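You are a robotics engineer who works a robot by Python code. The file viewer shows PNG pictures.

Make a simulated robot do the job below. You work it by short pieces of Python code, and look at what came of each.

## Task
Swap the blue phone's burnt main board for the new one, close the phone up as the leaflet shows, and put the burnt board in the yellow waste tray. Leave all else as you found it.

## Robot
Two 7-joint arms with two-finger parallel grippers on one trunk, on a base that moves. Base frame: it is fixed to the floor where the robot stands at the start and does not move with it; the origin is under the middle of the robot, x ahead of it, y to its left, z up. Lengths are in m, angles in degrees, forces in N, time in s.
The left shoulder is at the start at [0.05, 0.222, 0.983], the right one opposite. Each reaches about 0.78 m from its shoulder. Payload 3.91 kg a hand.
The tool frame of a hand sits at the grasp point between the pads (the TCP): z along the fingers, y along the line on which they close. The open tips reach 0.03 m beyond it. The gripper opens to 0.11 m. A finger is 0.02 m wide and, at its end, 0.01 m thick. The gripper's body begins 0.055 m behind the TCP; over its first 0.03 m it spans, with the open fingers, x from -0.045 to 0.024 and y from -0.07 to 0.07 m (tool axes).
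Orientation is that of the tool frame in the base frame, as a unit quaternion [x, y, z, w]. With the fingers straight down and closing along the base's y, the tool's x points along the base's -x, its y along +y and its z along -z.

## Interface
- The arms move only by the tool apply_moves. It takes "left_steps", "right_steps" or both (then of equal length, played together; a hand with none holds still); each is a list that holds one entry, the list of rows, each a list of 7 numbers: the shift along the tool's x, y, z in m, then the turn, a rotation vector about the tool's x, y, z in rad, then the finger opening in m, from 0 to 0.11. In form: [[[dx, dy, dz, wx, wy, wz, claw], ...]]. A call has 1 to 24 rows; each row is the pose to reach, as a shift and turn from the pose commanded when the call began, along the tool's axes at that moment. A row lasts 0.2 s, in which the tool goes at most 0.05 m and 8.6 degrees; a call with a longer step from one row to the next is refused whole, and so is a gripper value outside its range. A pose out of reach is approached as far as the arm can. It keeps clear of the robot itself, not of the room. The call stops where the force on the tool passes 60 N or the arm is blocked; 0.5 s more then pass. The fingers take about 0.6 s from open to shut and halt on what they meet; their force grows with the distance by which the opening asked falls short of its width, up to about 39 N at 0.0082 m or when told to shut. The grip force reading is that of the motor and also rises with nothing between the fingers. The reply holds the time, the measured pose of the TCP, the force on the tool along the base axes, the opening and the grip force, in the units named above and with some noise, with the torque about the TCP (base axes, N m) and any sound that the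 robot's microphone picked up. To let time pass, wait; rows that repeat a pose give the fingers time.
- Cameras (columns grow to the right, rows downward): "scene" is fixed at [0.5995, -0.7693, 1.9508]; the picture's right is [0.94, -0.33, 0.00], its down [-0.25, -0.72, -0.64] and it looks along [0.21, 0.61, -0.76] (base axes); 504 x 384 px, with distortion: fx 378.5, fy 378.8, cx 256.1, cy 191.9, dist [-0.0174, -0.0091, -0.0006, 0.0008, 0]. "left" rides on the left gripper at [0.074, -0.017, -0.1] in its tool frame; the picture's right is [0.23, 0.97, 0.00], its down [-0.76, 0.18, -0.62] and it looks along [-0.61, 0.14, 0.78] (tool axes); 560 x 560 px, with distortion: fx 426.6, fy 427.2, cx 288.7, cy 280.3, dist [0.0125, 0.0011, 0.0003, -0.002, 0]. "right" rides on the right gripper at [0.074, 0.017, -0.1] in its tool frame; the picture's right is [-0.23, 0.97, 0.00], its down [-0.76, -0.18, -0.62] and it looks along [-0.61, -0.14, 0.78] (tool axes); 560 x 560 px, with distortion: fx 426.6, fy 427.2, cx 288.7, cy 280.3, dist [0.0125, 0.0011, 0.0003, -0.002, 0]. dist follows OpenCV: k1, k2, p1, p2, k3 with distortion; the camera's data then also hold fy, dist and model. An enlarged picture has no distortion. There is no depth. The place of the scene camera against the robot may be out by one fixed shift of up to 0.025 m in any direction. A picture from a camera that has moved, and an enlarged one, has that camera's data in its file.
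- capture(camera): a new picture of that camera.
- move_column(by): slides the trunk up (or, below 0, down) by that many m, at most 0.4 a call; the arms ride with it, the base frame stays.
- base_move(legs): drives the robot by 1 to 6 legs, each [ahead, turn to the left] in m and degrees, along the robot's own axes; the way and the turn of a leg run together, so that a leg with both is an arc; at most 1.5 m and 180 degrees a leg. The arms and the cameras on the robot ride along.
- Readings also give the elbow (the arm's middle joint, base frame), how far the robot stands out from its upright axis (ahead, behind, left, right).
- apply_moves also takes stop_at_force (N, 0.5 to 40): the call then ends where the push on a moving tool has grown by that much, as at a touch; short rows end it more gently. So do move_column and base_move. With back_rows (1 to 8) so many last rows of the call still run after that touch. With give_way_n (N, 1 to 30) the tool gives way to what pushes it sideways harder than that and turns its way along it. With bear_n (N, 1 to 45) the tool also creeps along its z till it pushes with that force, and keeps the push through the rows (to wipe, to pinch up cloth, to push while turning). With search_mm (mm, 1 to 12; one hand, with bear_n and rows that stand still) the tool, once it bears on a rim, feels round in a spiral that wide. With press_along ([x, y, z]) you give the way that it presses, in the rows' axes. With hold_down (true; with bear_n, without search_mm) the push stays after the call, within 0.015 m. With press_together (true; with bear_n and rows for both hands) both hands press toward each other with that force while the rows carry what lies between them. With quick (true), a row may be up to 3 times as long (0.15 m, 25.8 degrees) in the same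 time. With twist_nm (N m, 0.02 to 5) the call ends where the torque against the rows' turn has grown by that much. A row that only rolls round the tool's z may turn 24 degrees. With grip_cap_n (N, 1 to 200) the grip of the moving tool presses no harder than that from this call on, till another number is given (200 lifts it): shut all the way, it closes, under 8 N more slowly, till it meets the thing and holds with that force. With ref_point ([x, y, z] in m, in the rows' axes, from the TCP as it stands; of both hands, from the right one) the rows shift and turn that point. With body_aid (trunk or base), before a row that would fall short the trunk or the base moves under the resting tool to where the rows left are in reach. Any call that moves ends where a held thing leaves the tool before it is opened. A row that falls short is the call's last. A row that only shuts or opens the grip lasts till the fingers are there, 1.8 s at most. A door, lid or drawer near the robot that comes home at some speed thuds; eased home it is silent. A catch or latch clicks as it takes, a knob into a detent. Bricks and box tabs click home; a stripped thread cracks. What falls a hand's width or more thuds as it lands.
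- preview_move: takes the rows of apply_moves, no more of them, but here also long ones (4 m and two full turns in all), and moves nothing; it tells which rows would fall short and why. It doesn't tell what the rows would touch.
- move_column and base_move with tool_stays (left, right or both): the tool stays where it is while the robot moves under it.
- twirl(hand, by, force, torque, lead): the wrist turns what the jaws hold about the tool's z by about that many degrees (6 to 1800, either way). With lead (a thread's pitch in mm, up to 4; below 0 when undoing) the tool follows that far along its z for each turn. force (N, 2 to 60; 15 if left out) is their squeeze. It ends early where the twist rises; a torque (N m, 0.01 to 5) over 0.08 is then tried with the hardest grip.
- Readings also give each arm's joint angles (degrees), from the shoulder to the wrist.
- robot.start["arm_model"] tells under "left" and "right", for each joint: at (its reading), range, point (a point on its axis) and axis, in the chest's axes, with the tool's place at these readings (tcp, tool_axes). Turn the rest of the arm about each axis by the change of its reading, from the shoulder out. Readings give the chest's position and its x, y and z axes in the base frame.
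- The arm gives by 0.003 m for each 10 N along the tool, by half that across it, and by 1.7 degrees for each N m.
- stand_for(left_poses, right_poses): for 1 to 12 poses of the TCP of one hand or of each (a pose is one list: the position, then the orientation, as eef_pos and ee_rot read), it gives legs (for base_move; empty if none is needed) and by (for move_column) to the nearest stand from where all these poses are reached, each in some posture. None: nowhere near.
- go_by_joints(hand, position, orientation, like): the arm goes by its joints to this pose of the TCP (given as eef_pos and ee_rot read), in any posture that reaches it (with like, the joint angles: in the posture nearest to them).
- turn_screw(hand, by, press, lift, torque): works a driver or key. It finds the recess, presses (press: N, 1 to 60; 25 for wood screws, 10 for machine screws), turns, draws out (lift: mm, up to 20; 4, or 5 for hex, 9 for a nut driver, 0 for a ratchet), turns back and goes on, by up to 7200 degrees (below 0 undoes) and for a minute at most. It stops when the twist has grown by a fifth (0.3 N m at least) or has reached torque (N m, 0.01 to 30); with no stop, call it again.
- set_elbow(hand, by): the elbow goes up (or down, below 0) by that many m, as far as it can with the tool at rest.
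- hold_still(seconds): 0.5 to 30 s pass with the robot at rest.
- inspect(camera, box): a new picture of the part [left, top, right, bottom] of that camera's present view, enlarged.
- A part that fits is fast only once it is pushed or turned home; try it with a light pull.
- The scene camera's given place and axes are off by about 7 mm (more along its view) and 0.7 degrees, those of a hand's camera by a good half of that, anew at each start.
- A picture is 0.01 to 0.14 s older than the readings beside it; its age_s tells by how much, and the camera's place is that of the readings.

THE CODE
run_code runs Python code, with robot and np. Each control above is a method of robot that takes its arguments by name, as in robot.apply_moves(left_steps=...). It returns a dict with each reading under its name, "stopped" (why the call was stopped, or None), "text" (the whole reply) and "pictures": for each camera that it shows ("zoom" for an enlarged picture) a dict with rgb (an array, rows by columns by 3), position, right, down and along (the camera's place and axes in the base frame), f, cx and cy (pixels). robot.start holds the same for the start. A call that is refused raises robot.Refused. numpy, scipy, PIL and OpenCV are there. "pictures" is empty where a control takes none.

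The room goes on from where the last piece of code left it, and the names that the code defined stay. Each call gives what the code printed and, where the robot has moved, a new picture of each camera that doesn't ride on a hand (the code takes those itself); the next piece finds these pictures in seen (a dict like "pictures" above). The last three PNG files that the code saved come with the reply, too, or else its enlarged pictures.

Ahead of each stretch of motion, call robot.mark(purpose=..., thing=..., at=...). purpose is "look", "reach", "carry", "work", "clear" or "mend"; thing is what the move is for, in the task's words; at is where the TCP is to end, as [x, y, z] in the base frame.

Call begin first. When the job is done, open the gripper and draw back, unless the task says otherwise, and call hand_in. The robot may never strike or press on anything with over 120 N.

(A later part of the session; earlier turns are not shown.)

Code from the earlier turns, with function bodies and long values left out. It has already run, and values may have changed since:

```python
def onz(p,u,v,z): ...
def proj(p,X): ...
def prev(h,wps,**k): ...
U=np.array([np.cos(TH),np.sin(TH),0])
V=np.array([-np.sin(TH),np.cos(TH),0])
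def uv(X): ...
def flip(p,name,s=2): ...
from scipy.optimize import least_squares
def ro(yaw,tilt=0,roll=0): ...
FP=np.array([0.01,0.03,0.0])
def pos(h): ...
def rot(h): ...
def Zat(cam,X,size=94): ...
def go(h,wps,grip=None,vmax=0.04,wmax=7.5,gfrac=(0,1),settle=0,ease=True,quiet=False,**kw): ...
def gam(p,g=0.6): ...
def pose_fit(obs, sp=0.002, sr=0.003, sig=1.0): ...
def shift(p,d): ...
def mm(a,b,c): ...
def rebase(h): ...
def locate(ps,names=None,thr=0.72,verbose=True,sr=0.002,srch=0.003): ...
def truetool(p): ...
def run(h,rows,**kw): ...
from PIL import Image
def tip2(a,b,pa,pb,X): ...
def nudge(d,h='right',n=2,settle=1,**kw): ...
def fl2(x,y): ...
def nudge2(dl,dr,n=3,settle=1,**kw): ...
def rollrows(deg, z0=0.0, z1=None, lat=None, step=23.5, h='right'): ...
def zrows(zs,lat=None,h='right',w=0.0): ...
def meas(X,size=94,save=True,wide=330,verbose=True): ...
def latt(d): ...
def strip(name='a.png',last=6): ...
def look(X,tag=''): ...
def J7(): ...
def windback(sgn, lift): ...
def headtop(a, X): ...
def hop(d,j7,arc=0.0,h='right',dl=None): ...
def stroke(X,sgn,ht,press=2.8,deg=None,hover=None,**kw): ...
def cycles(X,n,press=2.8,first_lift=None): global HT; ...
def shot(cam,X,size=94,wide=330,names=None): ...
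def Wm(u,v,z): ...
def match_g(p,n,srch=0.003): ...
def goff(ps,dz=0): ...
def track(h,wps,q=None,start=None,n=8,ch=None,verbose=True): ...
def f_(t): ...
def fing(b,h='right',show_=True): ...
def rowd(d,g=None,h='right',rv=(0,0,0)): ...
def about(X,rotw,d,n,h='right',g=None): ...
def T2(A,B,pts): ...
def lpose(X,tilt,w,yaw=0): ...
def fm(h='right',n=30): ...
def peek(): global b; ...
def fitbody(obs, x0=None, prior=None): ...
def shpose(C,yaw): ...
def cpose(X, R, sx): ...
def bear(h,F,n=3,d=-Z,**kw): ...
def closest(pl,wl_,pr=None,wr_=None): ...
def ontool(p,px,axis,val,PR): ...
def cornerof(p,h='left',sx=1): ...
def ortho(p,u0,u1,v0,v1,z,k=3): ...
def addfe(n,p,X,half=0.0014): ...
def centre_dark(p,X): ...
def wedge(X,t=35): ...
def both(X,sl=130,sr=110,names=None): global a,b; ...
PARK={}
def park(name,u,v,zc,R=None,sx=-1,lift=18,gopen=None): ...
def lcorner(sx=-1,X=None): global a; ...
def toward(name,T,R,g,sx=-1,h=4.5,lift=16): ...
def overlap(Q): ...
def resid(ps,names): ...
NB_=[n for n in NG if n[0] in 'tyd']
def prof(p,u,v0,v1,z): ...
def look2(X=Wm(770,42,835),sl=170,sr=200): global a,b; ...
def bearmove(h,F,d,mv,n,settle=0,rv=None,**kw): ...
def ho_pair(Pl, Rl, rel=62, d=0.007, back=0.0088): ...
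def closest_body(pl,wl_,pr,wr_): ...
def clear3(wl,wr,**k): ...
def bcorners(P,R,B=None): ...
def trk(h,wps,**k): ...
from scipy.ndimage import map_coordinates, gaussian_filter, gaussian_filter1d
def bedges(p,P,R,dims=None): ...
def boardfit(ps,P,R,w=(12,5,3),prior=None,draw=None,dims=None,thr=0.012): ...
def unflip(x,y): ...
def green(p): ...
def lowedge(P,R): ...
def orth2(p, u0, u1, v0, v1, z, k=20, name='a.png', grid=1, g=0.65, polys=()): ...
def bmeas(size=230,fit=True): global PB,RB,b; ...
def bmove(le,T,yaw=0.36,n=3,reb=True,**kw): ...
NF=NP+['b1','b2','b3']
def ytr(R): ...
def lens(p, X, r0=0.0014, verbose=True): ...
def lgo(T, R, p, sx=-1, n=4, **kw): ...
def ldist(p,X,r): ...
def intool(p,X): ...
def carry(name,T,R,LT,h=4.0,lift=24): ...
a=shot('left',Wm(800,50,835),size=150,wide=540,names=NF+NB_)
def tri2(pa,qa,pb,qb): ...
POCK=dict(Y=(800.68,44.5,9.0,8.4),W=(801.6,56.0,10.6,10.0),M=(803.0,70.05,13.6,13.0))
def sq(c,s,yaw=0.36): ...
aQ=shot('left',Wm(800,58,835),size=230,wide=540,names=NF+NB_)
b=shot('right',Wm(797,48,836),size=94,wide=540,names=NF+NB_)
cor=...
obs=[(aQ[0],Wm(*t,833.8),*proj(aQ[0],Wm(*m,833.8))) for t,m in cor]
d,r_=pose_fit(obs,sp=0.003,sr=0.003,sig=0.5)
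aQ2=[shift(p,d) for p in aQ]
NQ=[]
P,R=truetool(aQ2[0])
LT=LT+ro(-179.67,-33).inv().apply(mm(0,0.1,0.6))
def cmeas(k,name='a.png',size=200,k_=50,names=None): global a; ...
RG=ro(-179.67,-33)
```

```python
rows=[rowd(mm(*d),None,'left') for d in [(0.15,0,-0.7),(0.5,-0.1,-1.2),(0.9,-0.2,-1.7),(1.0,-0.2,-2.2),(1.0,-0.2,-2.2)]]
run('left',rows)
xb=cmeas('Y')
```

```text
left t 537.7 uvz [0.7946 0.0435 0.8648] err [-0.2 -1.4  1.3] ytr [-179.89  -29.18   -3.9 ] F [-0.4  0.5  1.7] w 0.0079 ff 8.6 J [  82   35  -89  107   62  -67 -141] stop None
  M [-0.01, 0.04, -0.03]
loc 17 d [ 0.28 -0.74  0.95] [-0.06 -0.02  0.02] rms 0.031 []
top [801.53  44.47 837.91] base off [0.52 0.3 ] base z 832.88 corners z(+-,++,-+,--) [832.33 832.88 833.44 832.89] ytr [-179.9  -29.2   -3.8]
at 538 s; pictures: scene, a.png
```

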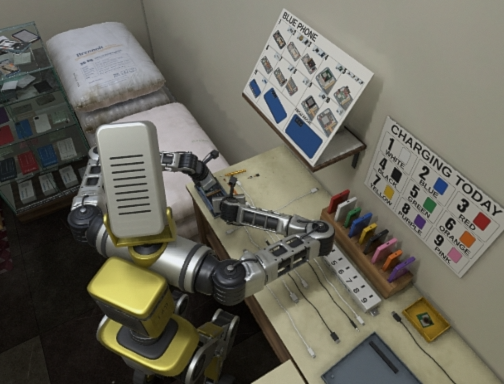

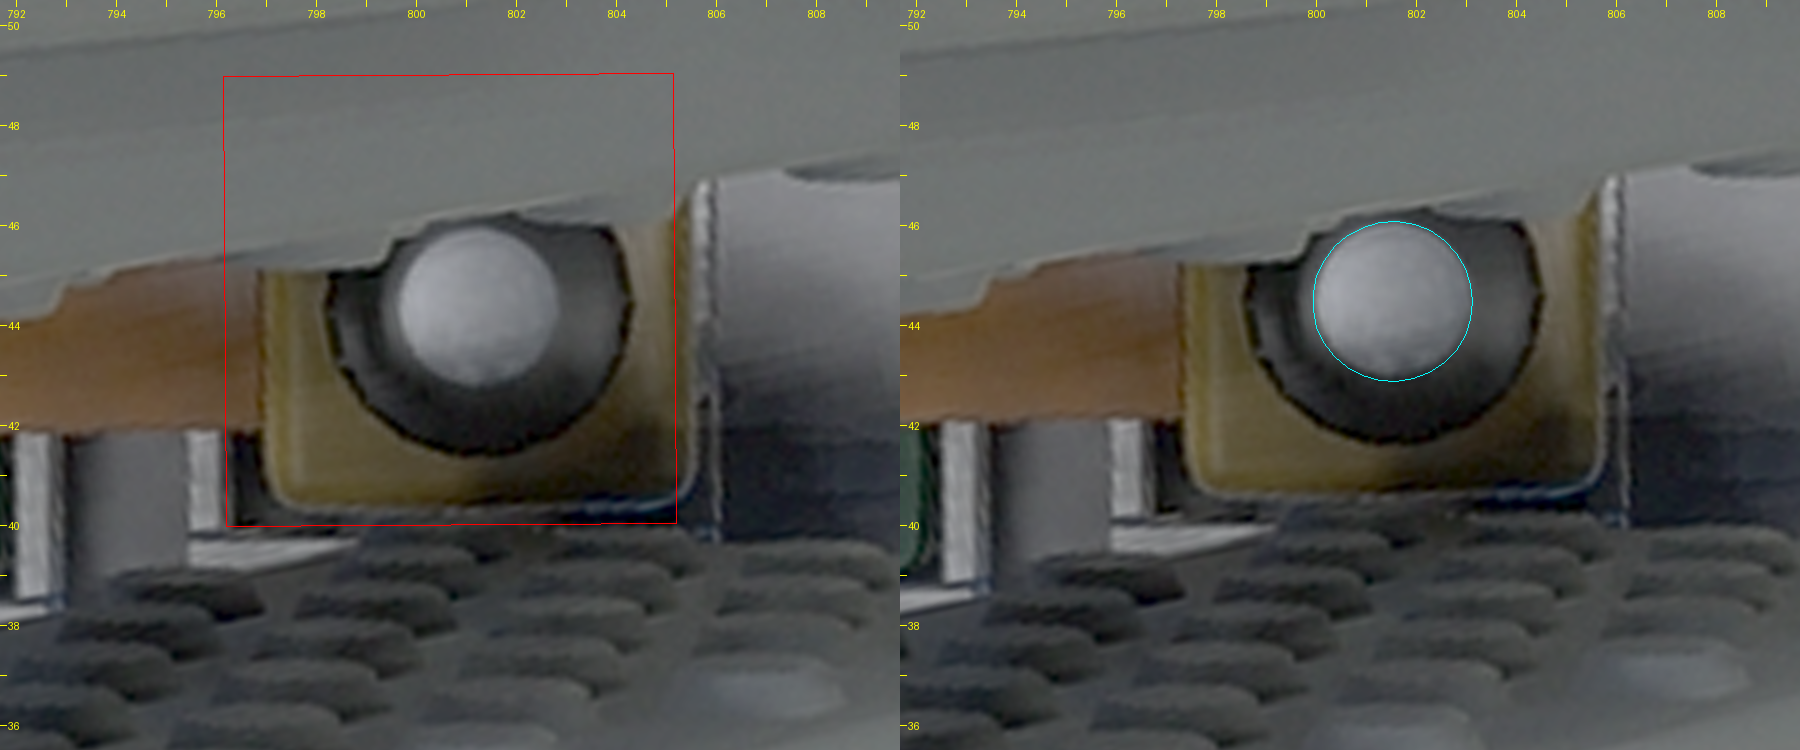

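```python
b=shot('right',Wm(790,44,836),size=94,wide=300,names=NF); flip(gam(b[0],0.65),'b.png',2)
a1=locate([Zat('left',Wm(793,44,836),size=110),a[0],a[1]],names=NQ)
flip(gam(a[0],0.65),'a.png',2)
```

```text
loc 3 d [0.44 0.   0.32] [ 0.02 -0.08  0.09] rms 0.039 []
loc 17 d [-0.01  0.11  0.03] [-0.04 -0.01  0.  ] rms 0.031 []
at 538 s; pictures: b.png, a.png
```

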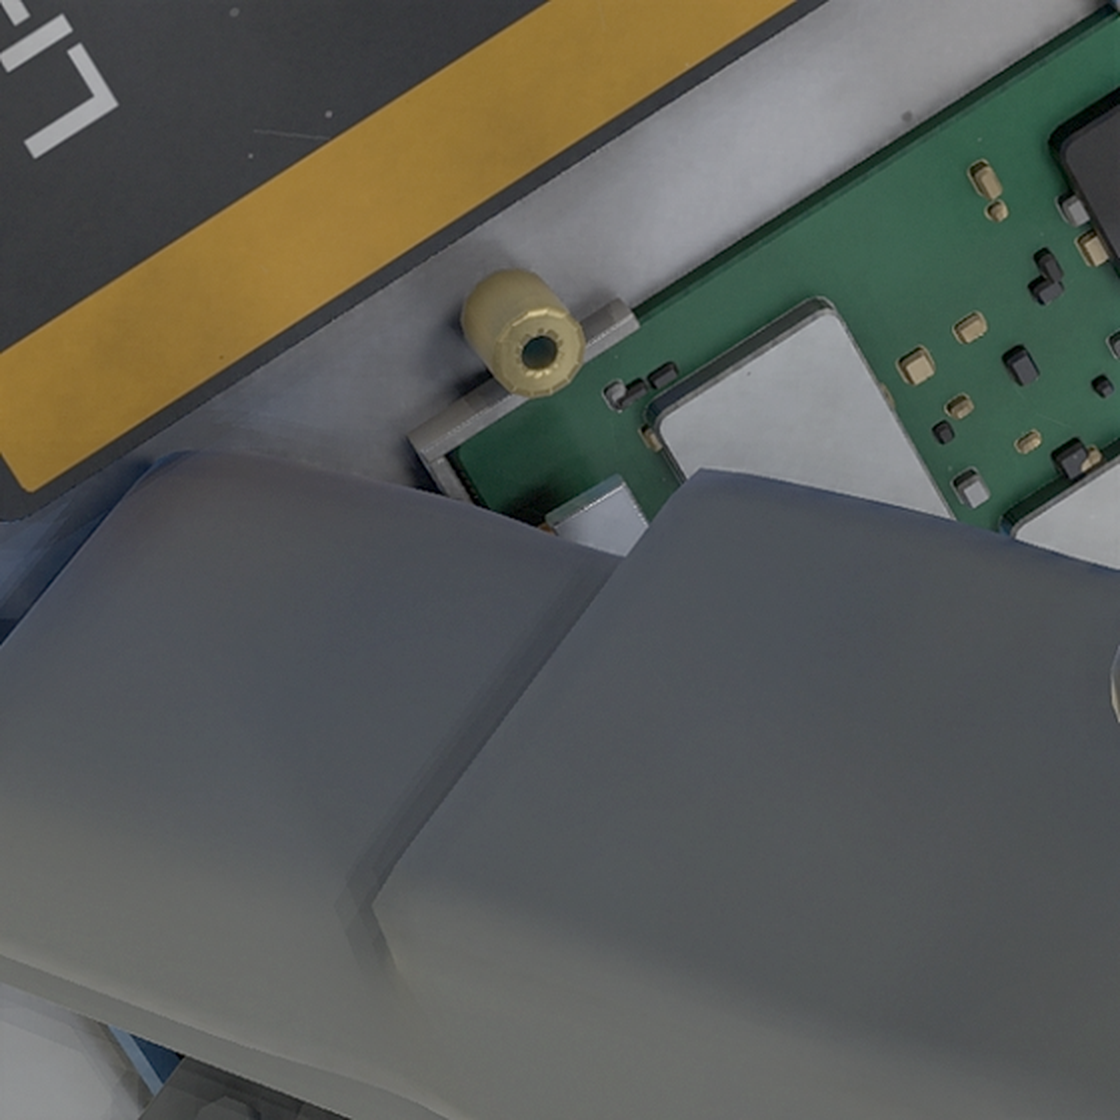

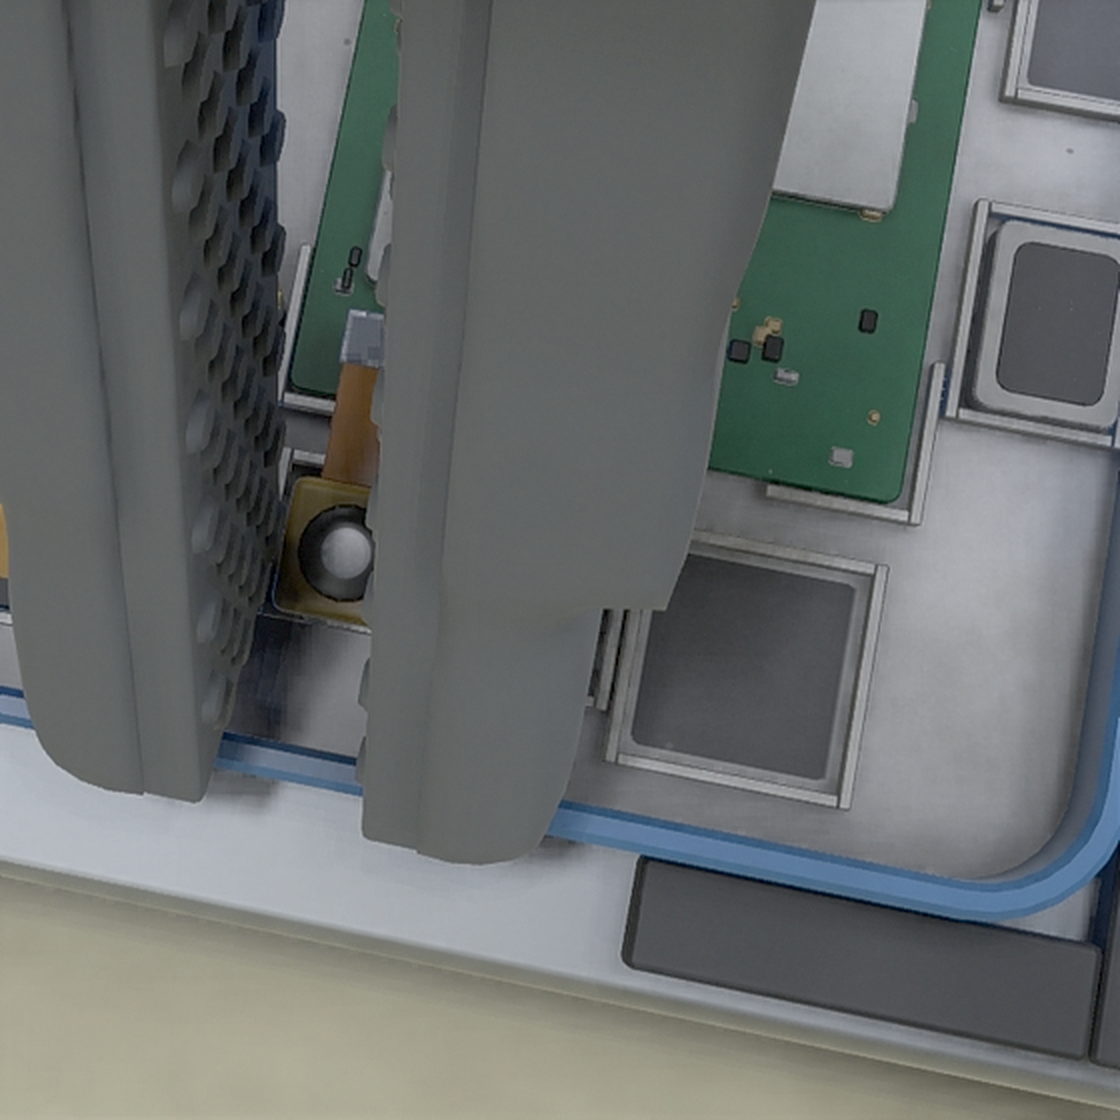

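```python
tri2(a[0],(351,311),b[0],(623,483))
tri2(a[0],(283,403),b[0],(418,450))   # bay rib outer corner
tri2(a[0],(301,246),b[0],(632,313))   # rib end
print(cornerof(a[0],'left',-1))
```

```text
tri [786.73  41.83 837.48] res px [ 0.1 -0.2] [-0.3  0.1]
tri [792.8   38.52 833.4 ] res px [ 0.3 -1. ] [-1.5  0.6]
tri [782.67  37.7  834.41] res px [ 0. -0.] [-0.1  0. ]
[800.8672  44.7072 835.3368]
at 538 s; pictures: none, as the robot has not moved
```

```python
nudge(mm(-0.2,-0.6,-0.8),'left',n=2,settle=1)
xb=cmeas('Y')
```

```text
left t 538.4 uvz [0.7958 0.0428 0.866 ] err [ 1.1 -1.5  3.3] ytr [-179.83  -29.21   -3.98] F [-0.8  1.2  2.7] w 0.0079 ff 9.0 J [  82   35  -89  107   61  -67 -141] stop None
  M [0.02, -0.03, 0.01]
loc 17 d [-1.01 -0.55 -0.8 ] [-0.05 -0.01  0.01] rms 0.022 []
top [801.41  44.01 837.37] base off [ 0.39 -0.14] base z 832.34 corners z(+-,++,-+,--) [831.78 832.35 832.91 832.33] ytr [-179.8  -29.2   -3.9]
at 538 s; pictures: scene, a.png
```

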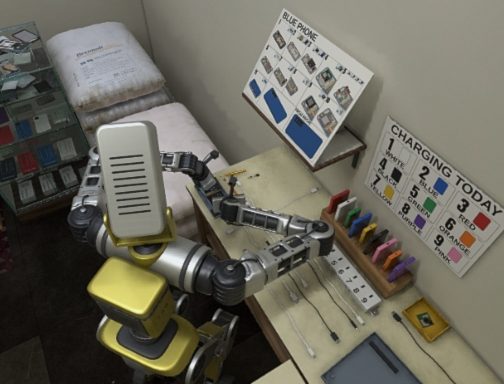

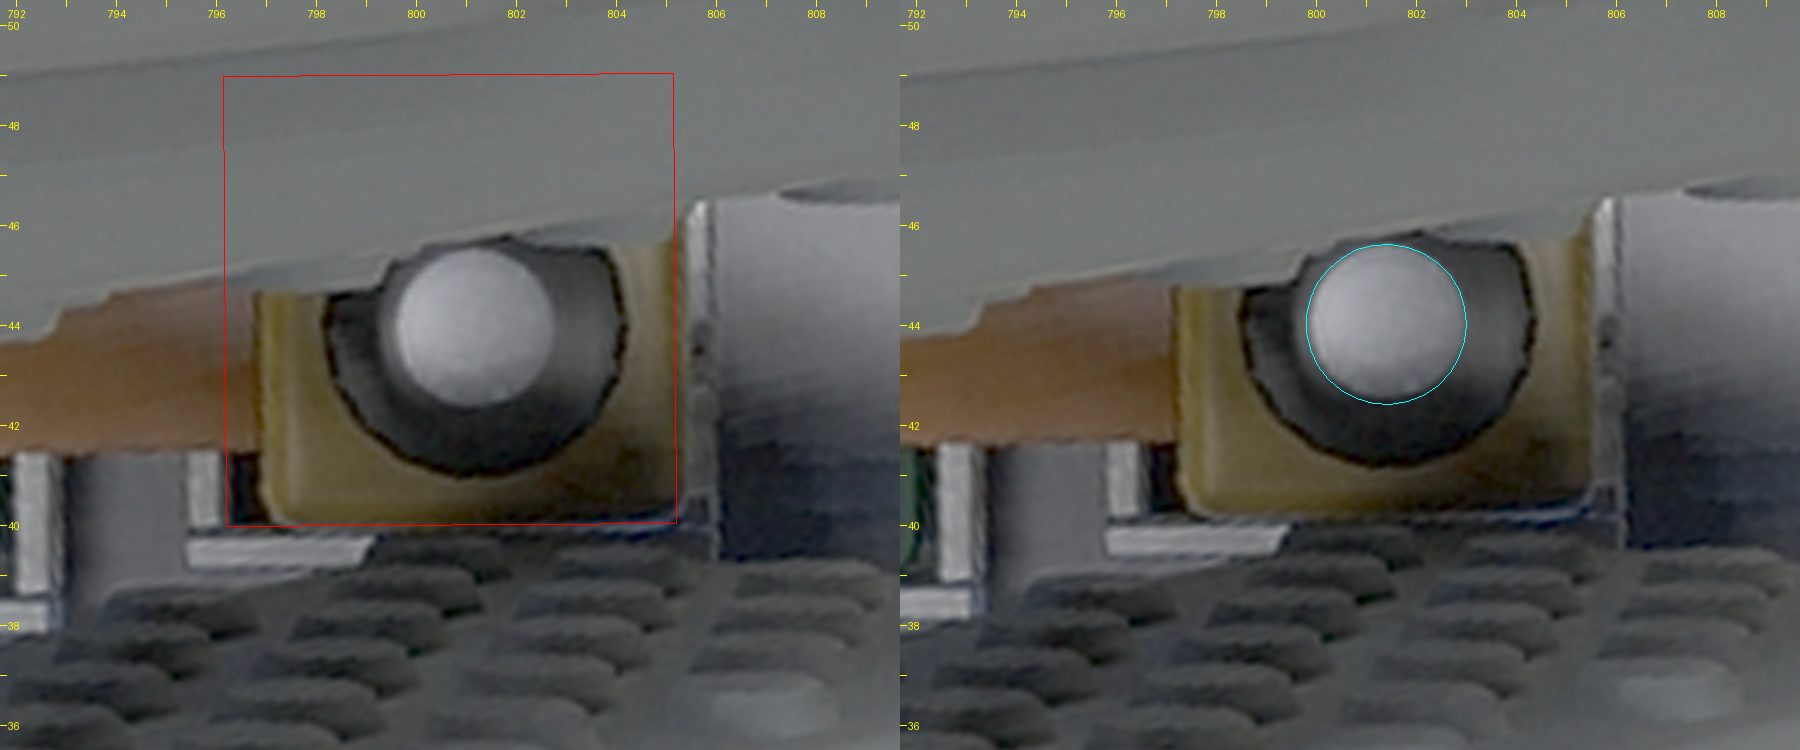

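```python
robot.mark(purpose='clear',thing='yellow camera',at=[float(x) for x in pos('left')+mm(0,0,6)])
rows=[rowd(mm(0,0.2,0.3),0.0085,'left'),rowd(mm(0,0.5,0.8),0.012,'left'),rowd(mm(0,0.5,1.5),0.013,'left'),rowd(mm(0,0.5,4),0.013,'left'),rowd(mm(0,0.5,6),0.013,'left')]
run('left',rows)
def look(k,name='a.png'):
    global a
    c=POCK[k]; a=shot('left',Wm(c[0]-2,58,835),size=200,wide=300,names=NQ); print('corner',cornerof(a[0],'left',-1).round(2))
    i1=orth2(a[0],783,813,37,79,833.8,k=24,name=None,g=0.55,polys=[(sq(POCK[j],POCK[j][2]),'red') for j in POCK])
    i2=orth2(a[0],783,813,37,79,837.3,k=24,name=None,g=0.55,polys=[([(POCK[j][0]+1.7*np.cos(t),POCK[j][1]+1.7*np.sin(t)) for t in np.linspace(0,6.28,30)],'cyan') for j in POCK])
    o=Image.new('RGB',(i1.width*2,i1.height)); o.paste(i1,(0,0)); o.paste(i2,(i1.width,0)); o.save(name)
look('Y')
```

```text
left t 540.5 uvz [0.7949 0.0431 0.8704] err [ 0.3 -1.8  1.7] ytr [-180.01  -28.85   -3.94] F [ 0.9 -0.6  1.2] w 0.0126 ff 0.0 J [  82   35  -89  107   62  -68 -142] stop None
  M [0.04, 0.0, 0.0]
loc 16 d [-0.22 -0.64 -0.41] [ 0.   -0.    0.04] rms 0.03 []
corner [800.5   44.51 839.54]
at 540 s; pictures: scene, a.png
```

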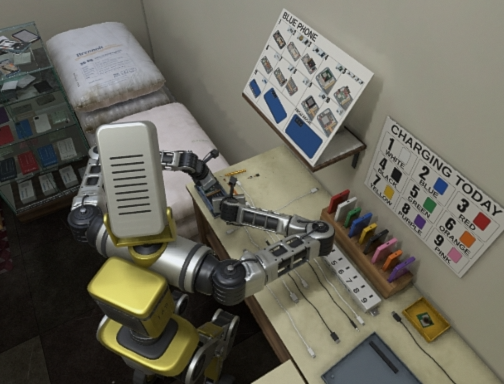

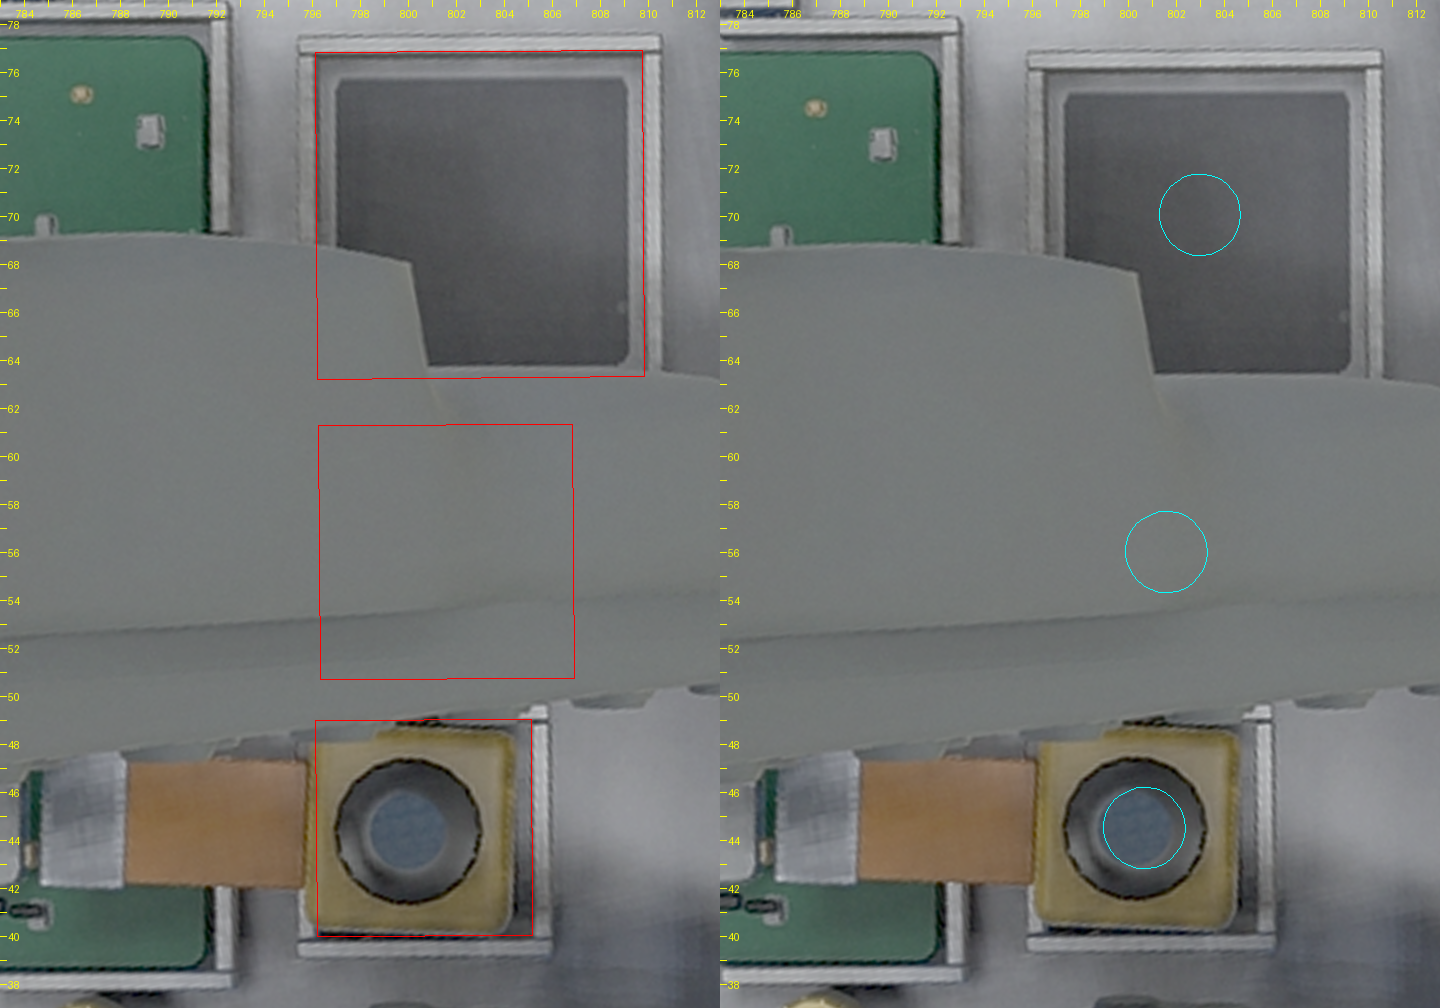

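```python
robot.mark(purpose='work',thing='yellow camera, press home',at=[float(x) for x in pos('left')+mm(0,0,-2)])
Xc=pos('left')+rot('left').apply([-FP[0],0,FP[1]])
rows=about(Xc,np.radians(-4)*U,mm(-0.3,0,0.5),3,'left',g=0.0)
run('left',rows+[rows[-1]])
look('Y','b.png')
r=bear('left',6,n=6)
look('Y')
```

```text
left t 541.3 uvz [0.795  0.0462 0.8702] err [ 0.6 -0.6  1.1] ytr [-179.95  -28.88   -0.23] F [ 0.7  0.8 -0.3] w 0.0001 ff 30.7 J [  82   36  -87  106   66  -66 -144] stop None
  M [-0.01, 0.0, 0.0]
loc 15 d [-0.36 -1.87  0.41] [-0.04 -0.    0.  ] rms 0.014 []
corner [800.41  44.35 840.11]
left t 542.7 uvz [0.7955 0.0458 0.8691] err [0. 0. 0.] ytr [-180.01  -29.05   -0.3 ] F [-1.3 -0.8  5.9] w 0.0001 ff 30.6 J [  81   36  -88  106   65  -65 -143] stop None
  > left_mean force: [-0.83, 0.03, 4.26]
  > right_mean force: [-0.04, 0.02, 0.19]
  > heard: snap
loc 15 d [-0.8  -1.38 -0.77] [-0.04  0.    0.05] rms 0.014 []
corner [800.6   44.47 837.85]
at 543 s; pictures: scene, b.png, a.png
```

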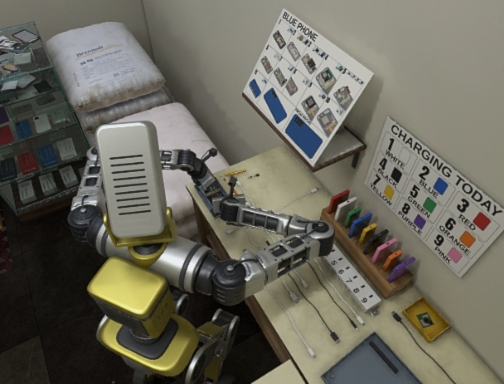

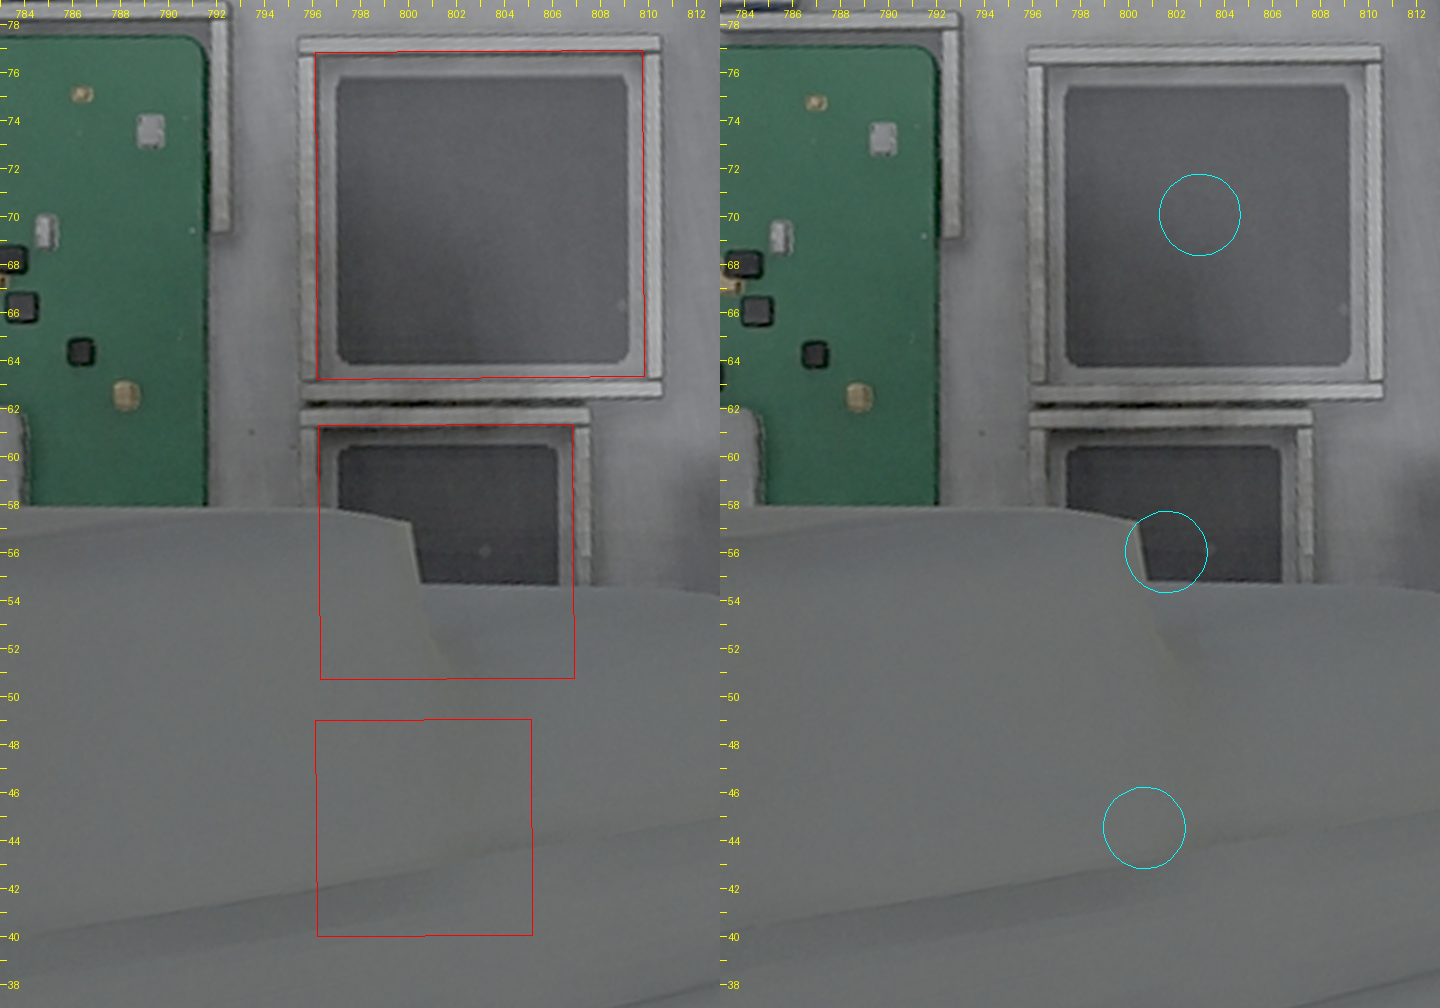

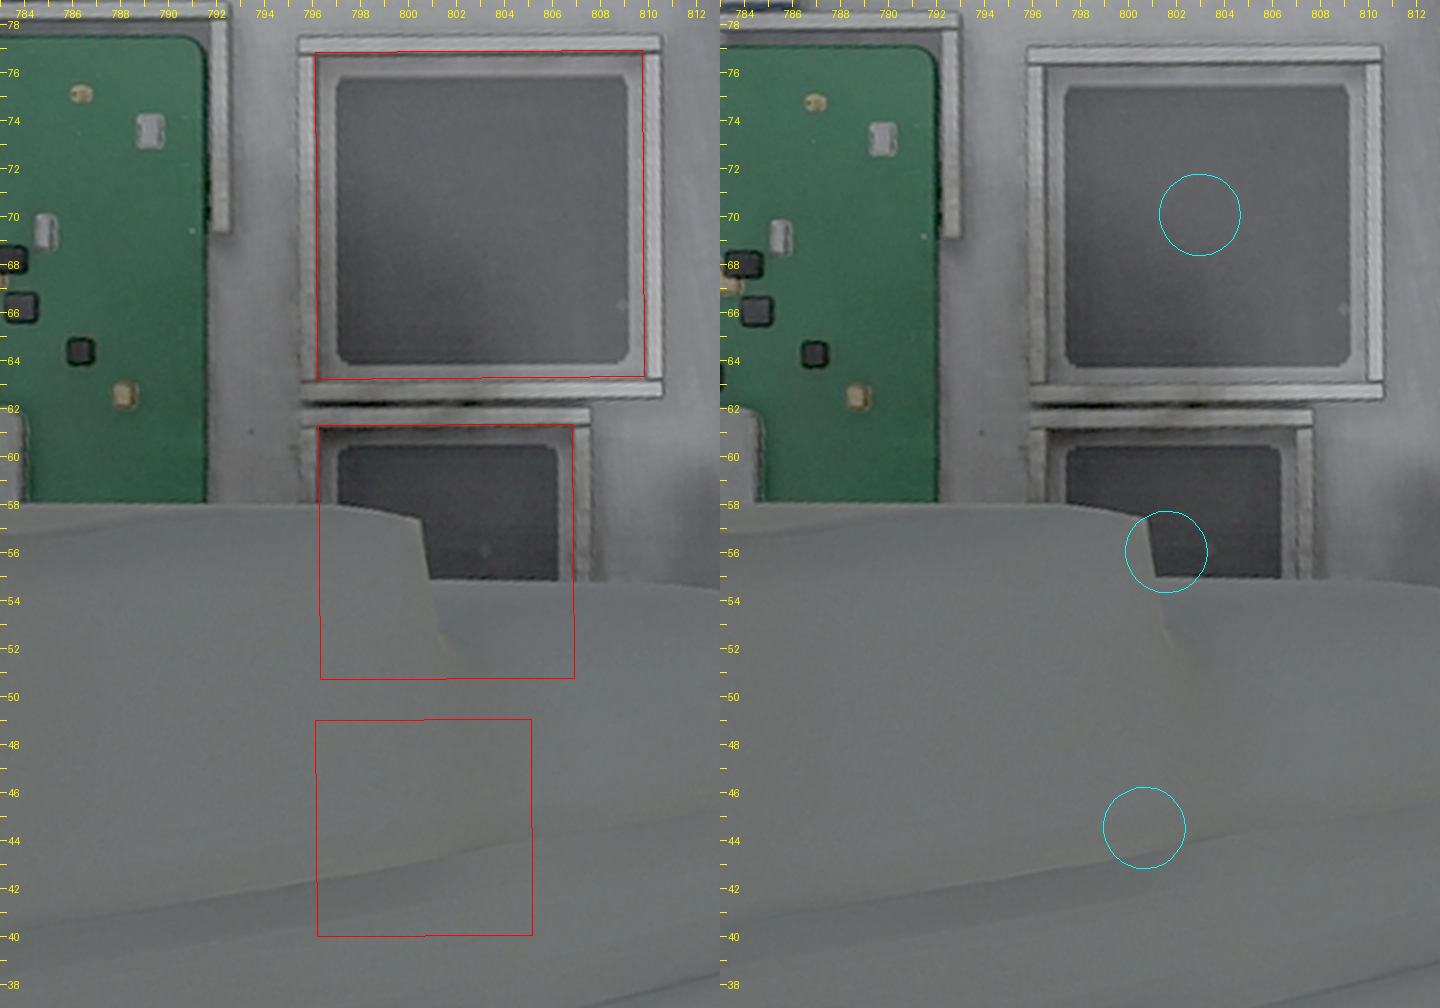

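```python
def reach(name,T,R,g,sx=-1,h=9,lift=16):
    rebase('left'); p0=pos('left'); P=cpose(Wm(*T),R,sx)[0]; d=P-p0; d[2]=0
    wl=[(p0+mm(0,0,lift*0.6),None,0.012),(p0+mm(0,0,lift)+0.25*d,None,0.035),(P+mm(0,0,h+14)-0.12*d,R,0.035),(P+mm(0,0,h),R,0.012)]
    r=prev('left',wl); assert 'every row is in reach' in r['text']
    robot.mark(purpose='reach',thing=name,at=[float(x) for x in P])
    go('left',wl,grip=g,gfrac=(0.25,0.7),settle=1)
reach('white camera',(956.5,35.9,822.1),ro(-180.5,-33),0.017)
XW=Wm(958,36,823)
z=Zat('left',XW,size=190); flip(gam(z,0.65),'a.png',2); zW0=z
XWl,rW=lens(z,Wm(952.15,35.9,824.55),0.00183); print('corner',cornerof(z,'left',-1))
orth2(z,932,990,22,48,823.5,k=20,name='b.png',grid=2)
```

```text
7 every row is in reach
left t 544.6 uvz [0.9476 0.0368 0.8548] err [-0.9  0.8 -6.3] ytr [-180.12  -32.82    0.14] F [ 0.6 -0.7 -0.7] w 0.0176 ff 0.1 J [  80    9  -85   63   69  -57 -159] stop None
lens [951.93  36.34 824.55] r 1.496 med 0.289
corner [955.5441  36.6614 824.7566]
at 545 s; pictures: scene, a.png, b.png
```

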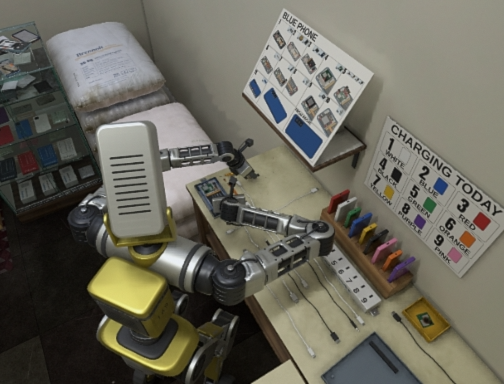

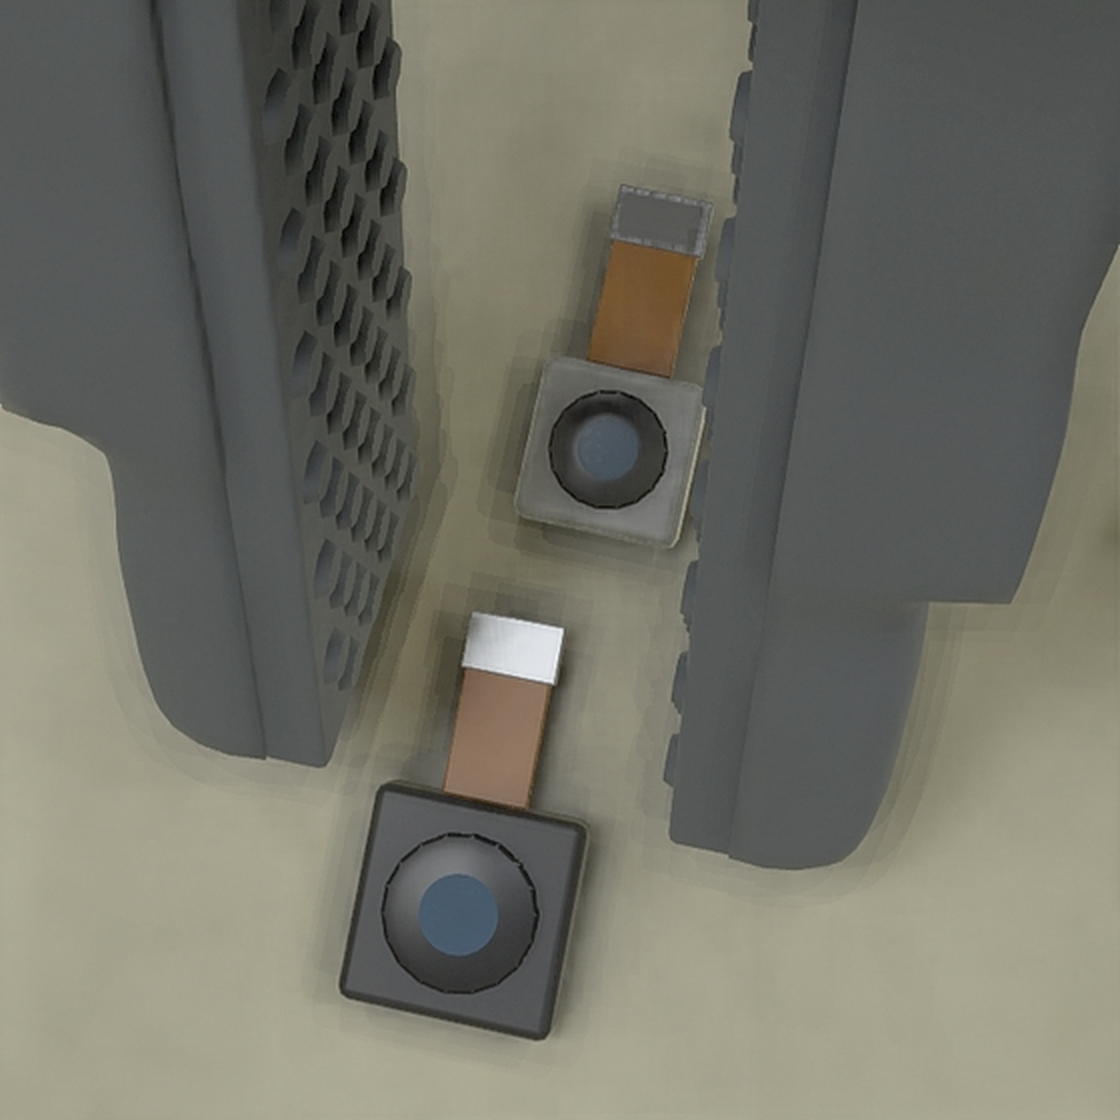

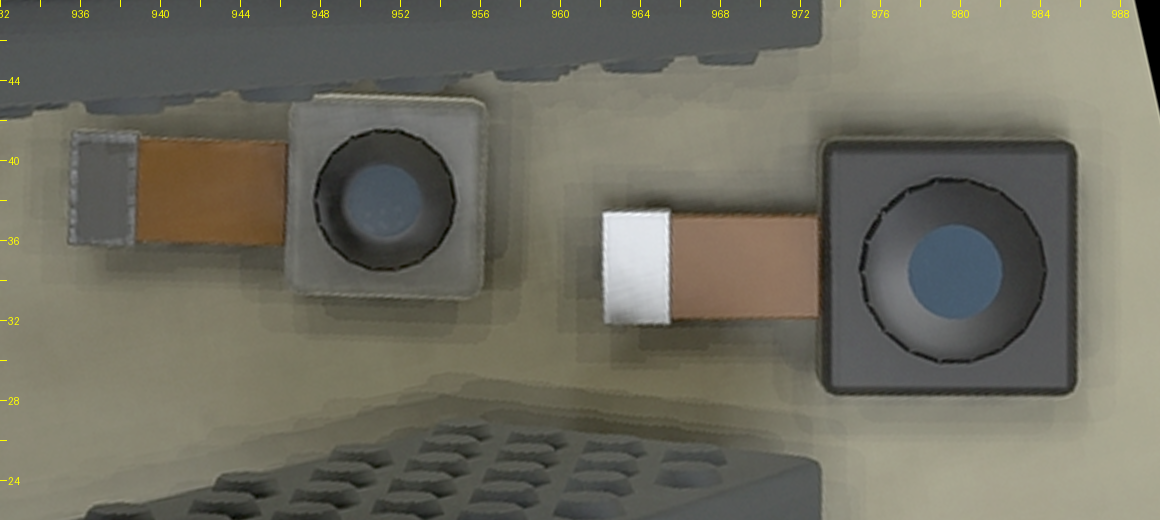

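```python
XWl,rW=lens(z,Wm(951.2,38.2,824.55),0.00183); XMl,rM=lens(z,Wm(979.7,34.6,824.55),0.00237)
def barrel(p,X,r0):
    im=gaussian_filter(p['rgb'].astype(float).sum(2),0.6); X=X.copy()
    for it in range(3):
        an=np.linspace(0,2*np.pi,72,endpoint=False); rs=np.linspace(0.85,1.15,50)*r0; pts=[]
        for t in an:
            dv=np.cos(t)*U+np.sin(t)*V; q=proj(p,X+rs[:,None]*dv); pr=np.log(map_coordinates(im,[q[:,1],q[:,0]],order=1)+10); j=(gaussian_filter1d(pr,1.5,order=1)).argmax(); pts.append([rs[j]*np.cos(t),rs[j]*np.sin(t)])
        pts=np.array(pts)*1e3; s=least_squares(lambda x:np.hypot(pts[:,0]-x[0],pts[:,1]-x[1])-x[2],[0,0,r0*1e3],loss='cauchy',f_scale=0.05)
        X=X+mm(s.x[0],s.x[1],0); r0=s.x[2]*1e-3
    print('barrel',(uv(X)*1000).round(2),'r',round(r0*1000,3),'med',np.median(abs(s.fun)).round(3)); return X,r0
barrel(z,XWl-mm(0,0,0.5),0.00355); barrel(z,XMl-mm(0,0,0.5),0.0046)
for nme,i,px,r0 in [('white camera',4,(575,507),0.00355),('black camera',4,(580,453),0.0046),('yellow camera',4,(545,558),0.003)]:
    k1=PARK[nme][i]; print(nme,cornerof(k1,'left',-1).round(2)); barrel(k1,onz(k1,*unflip(*px),0.82405),r0); lens(k1,onz(k1,*unflip(*px),0.82455),r0*0.515)
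```

```text
lens [951.21  37.95 824.55] r 1.909 med 0.024
lens [979.64  34.55 824.55] r 2.305 med 0.036
barrel [951.26  38.03 824.05] r 3.514 med 0.029
barrel [979.57  34.52 824.05] r 4.62 med 0.017
white camera [955.49  37.43 823.19]
barrel [951.87  37.11 824.05] r 3.552 med 0.014
lens [951.84  37.14 824.55] r 1.845 med 0.032
black camera [985.04  32.09 821.07]
barrel [980.3   32.44 824.05] r 4.595 med 0.018
lens [980.24  32.4  824.55] r 2.413 med 0.029
yellow camera [925.26  34.06 823.07]
barrel [924.06  33.61 824.05] r 2.987 med 0.01
lens [924.02  33.56 824.55] r 1.609 med 0.026
at 545 s; pictures: none, as the robot has not moved
```

```python
NW=[]
for i,(u,v,zz_) in enumerate([(935.7,36.0,822.7),(938.8,36.0,822.7),(962.2,32.0,822.7),(962.2,37.3,822.7),(965.4,32.0,822.7),(965.4,37.3,822.7),(973.3,28.6,823.2),(985.5,28.6,823.2),(985.5,40.7,823.2)]):
    pass
zW1=shift(zW0,np.r_[mm(0,0,0.75),0,0,0])
XWl,_=barrel(zW1,XWl-mm(0,0,0.5),0.00355)
for i,(u,v,zz_) in enumerate([(935.6,35.9,822.7),(938.8,35.9,822.7),(962.2,31.9,822.7),(962.2,37.3,822.7),(965.5,31.9,822.7),(965.5,37.3,822.7),(973.4,28.5,823.2),(985.7,28.5,823.2),(985.7,40.7,823.2)]):
    addfe('w%d'%i,zW1,Wm(u,v,zz_),half=0.0012); NW.append('w%d'%i)
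lgo((uv(XWl)[0]*1000+4.4,uv(XWl)[1]*1000,822.1),ro(-181.0,-33),zW1,n=2)
z=locate(Zat('left',XW,size=190),names=NW,sr=0.001); flip(gam(z,0.65),'a.png',2); print('corner',cornerof(z,'left',-1).round(2)); barrel(z,XWl,0.00355)
```

```text
barrel [951.23  37.96 824.05] r 3.534 med 0.022
d [-0.    1.35 -3.43]
left t 545.3 uvz [0.948  0.0371 0.8526] err [ 0.4 -1.   1.2] ytr [-180.96  -33.11    0.22] F [-0.5  0.5  0.1] w 0.0176 ff 0.1 J [  80    9  -85   63   69  -56 -161] stop None
loc 9 d [-0.16  0.58  0.69] [ 0.   -0.   -0.04] rms 0.016 []
corner [955.9   37.43 823.29]
barrel [951.24  37.96 824.05] r 3.536 med 0.012
at 545 s; pictures: scene, a.png
```

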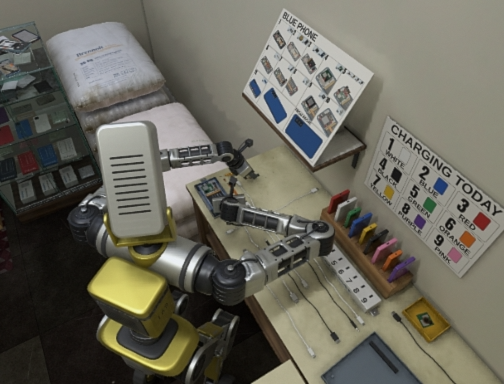

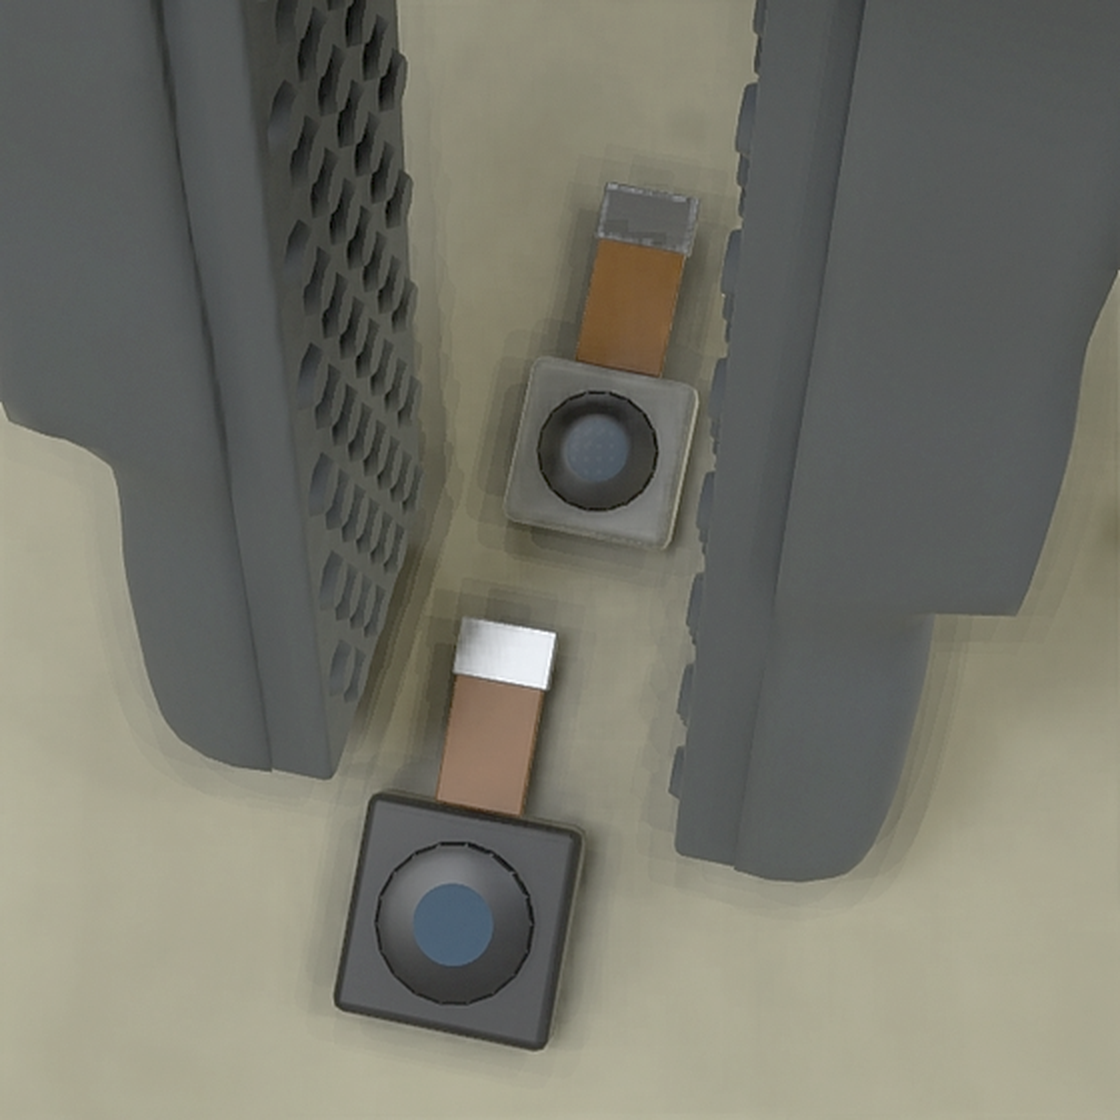

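```python
nudge(mm(-0.5,0.4,-1.5),'left',n=1,settle=1)
z=locate(Zat('left',XW,size=190),names=NW,sr=0.001); print('corner',cornerof(z,'left',-1).round(2))
```

```text
left t 545.8 uvz [0.9471 0.0354 0.8524] err [-0.  -3.1  2.5] ytr [-180.87  -33.16    0.22] F [ 0.3 -0.2  0. ] w 0.0176 ff 0.1 J [  79    9  -85   63   69  -56 -161] stop None
  M [0.03, 0.01, 0.0]
loc 1 d [-0.26  1.93 -0.21] [0.01 0.   0.  ] rms 0.002 []
corner [954.91  37.14 822.19]
at 546 s; pictures: scene, 2236_zoom.png
```

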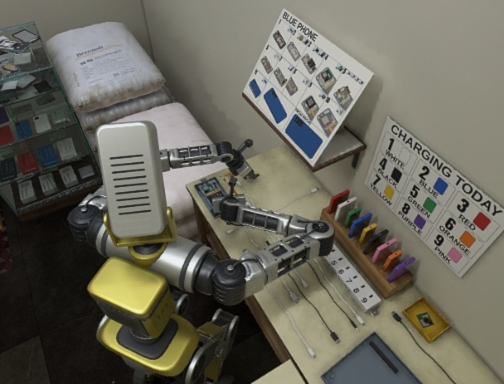

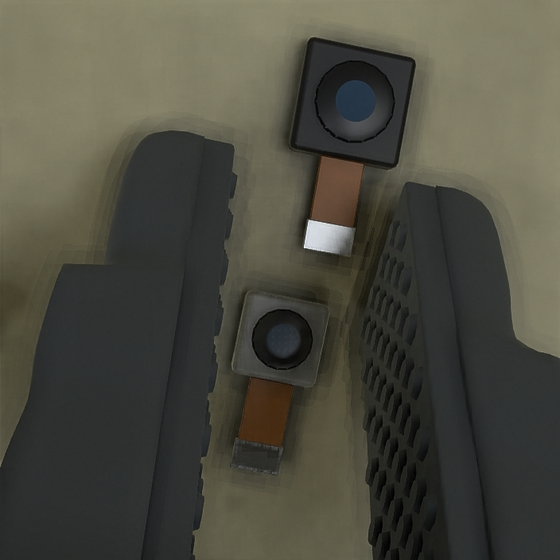

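```python
z=locate(Zat('left',XW,size=190),names=NW,sr=0.001,srch=0.005,thr=0.6); print('corner',cornerof(z,'left',-1).round(2)); barrel(z,XWl,0.00355); flip(gam(z,0.65),'a.png',2)
```

```text
loc 9 d [-0.27  3.06 -0.29] [ 0.01 -0.   -0.05] rms 0.024 []
corner [954.9   38.27 822.11]
barrel [951.24  37.95 824.05] r 3.539 med 0.011
at 546 s; pictures: a.png
```

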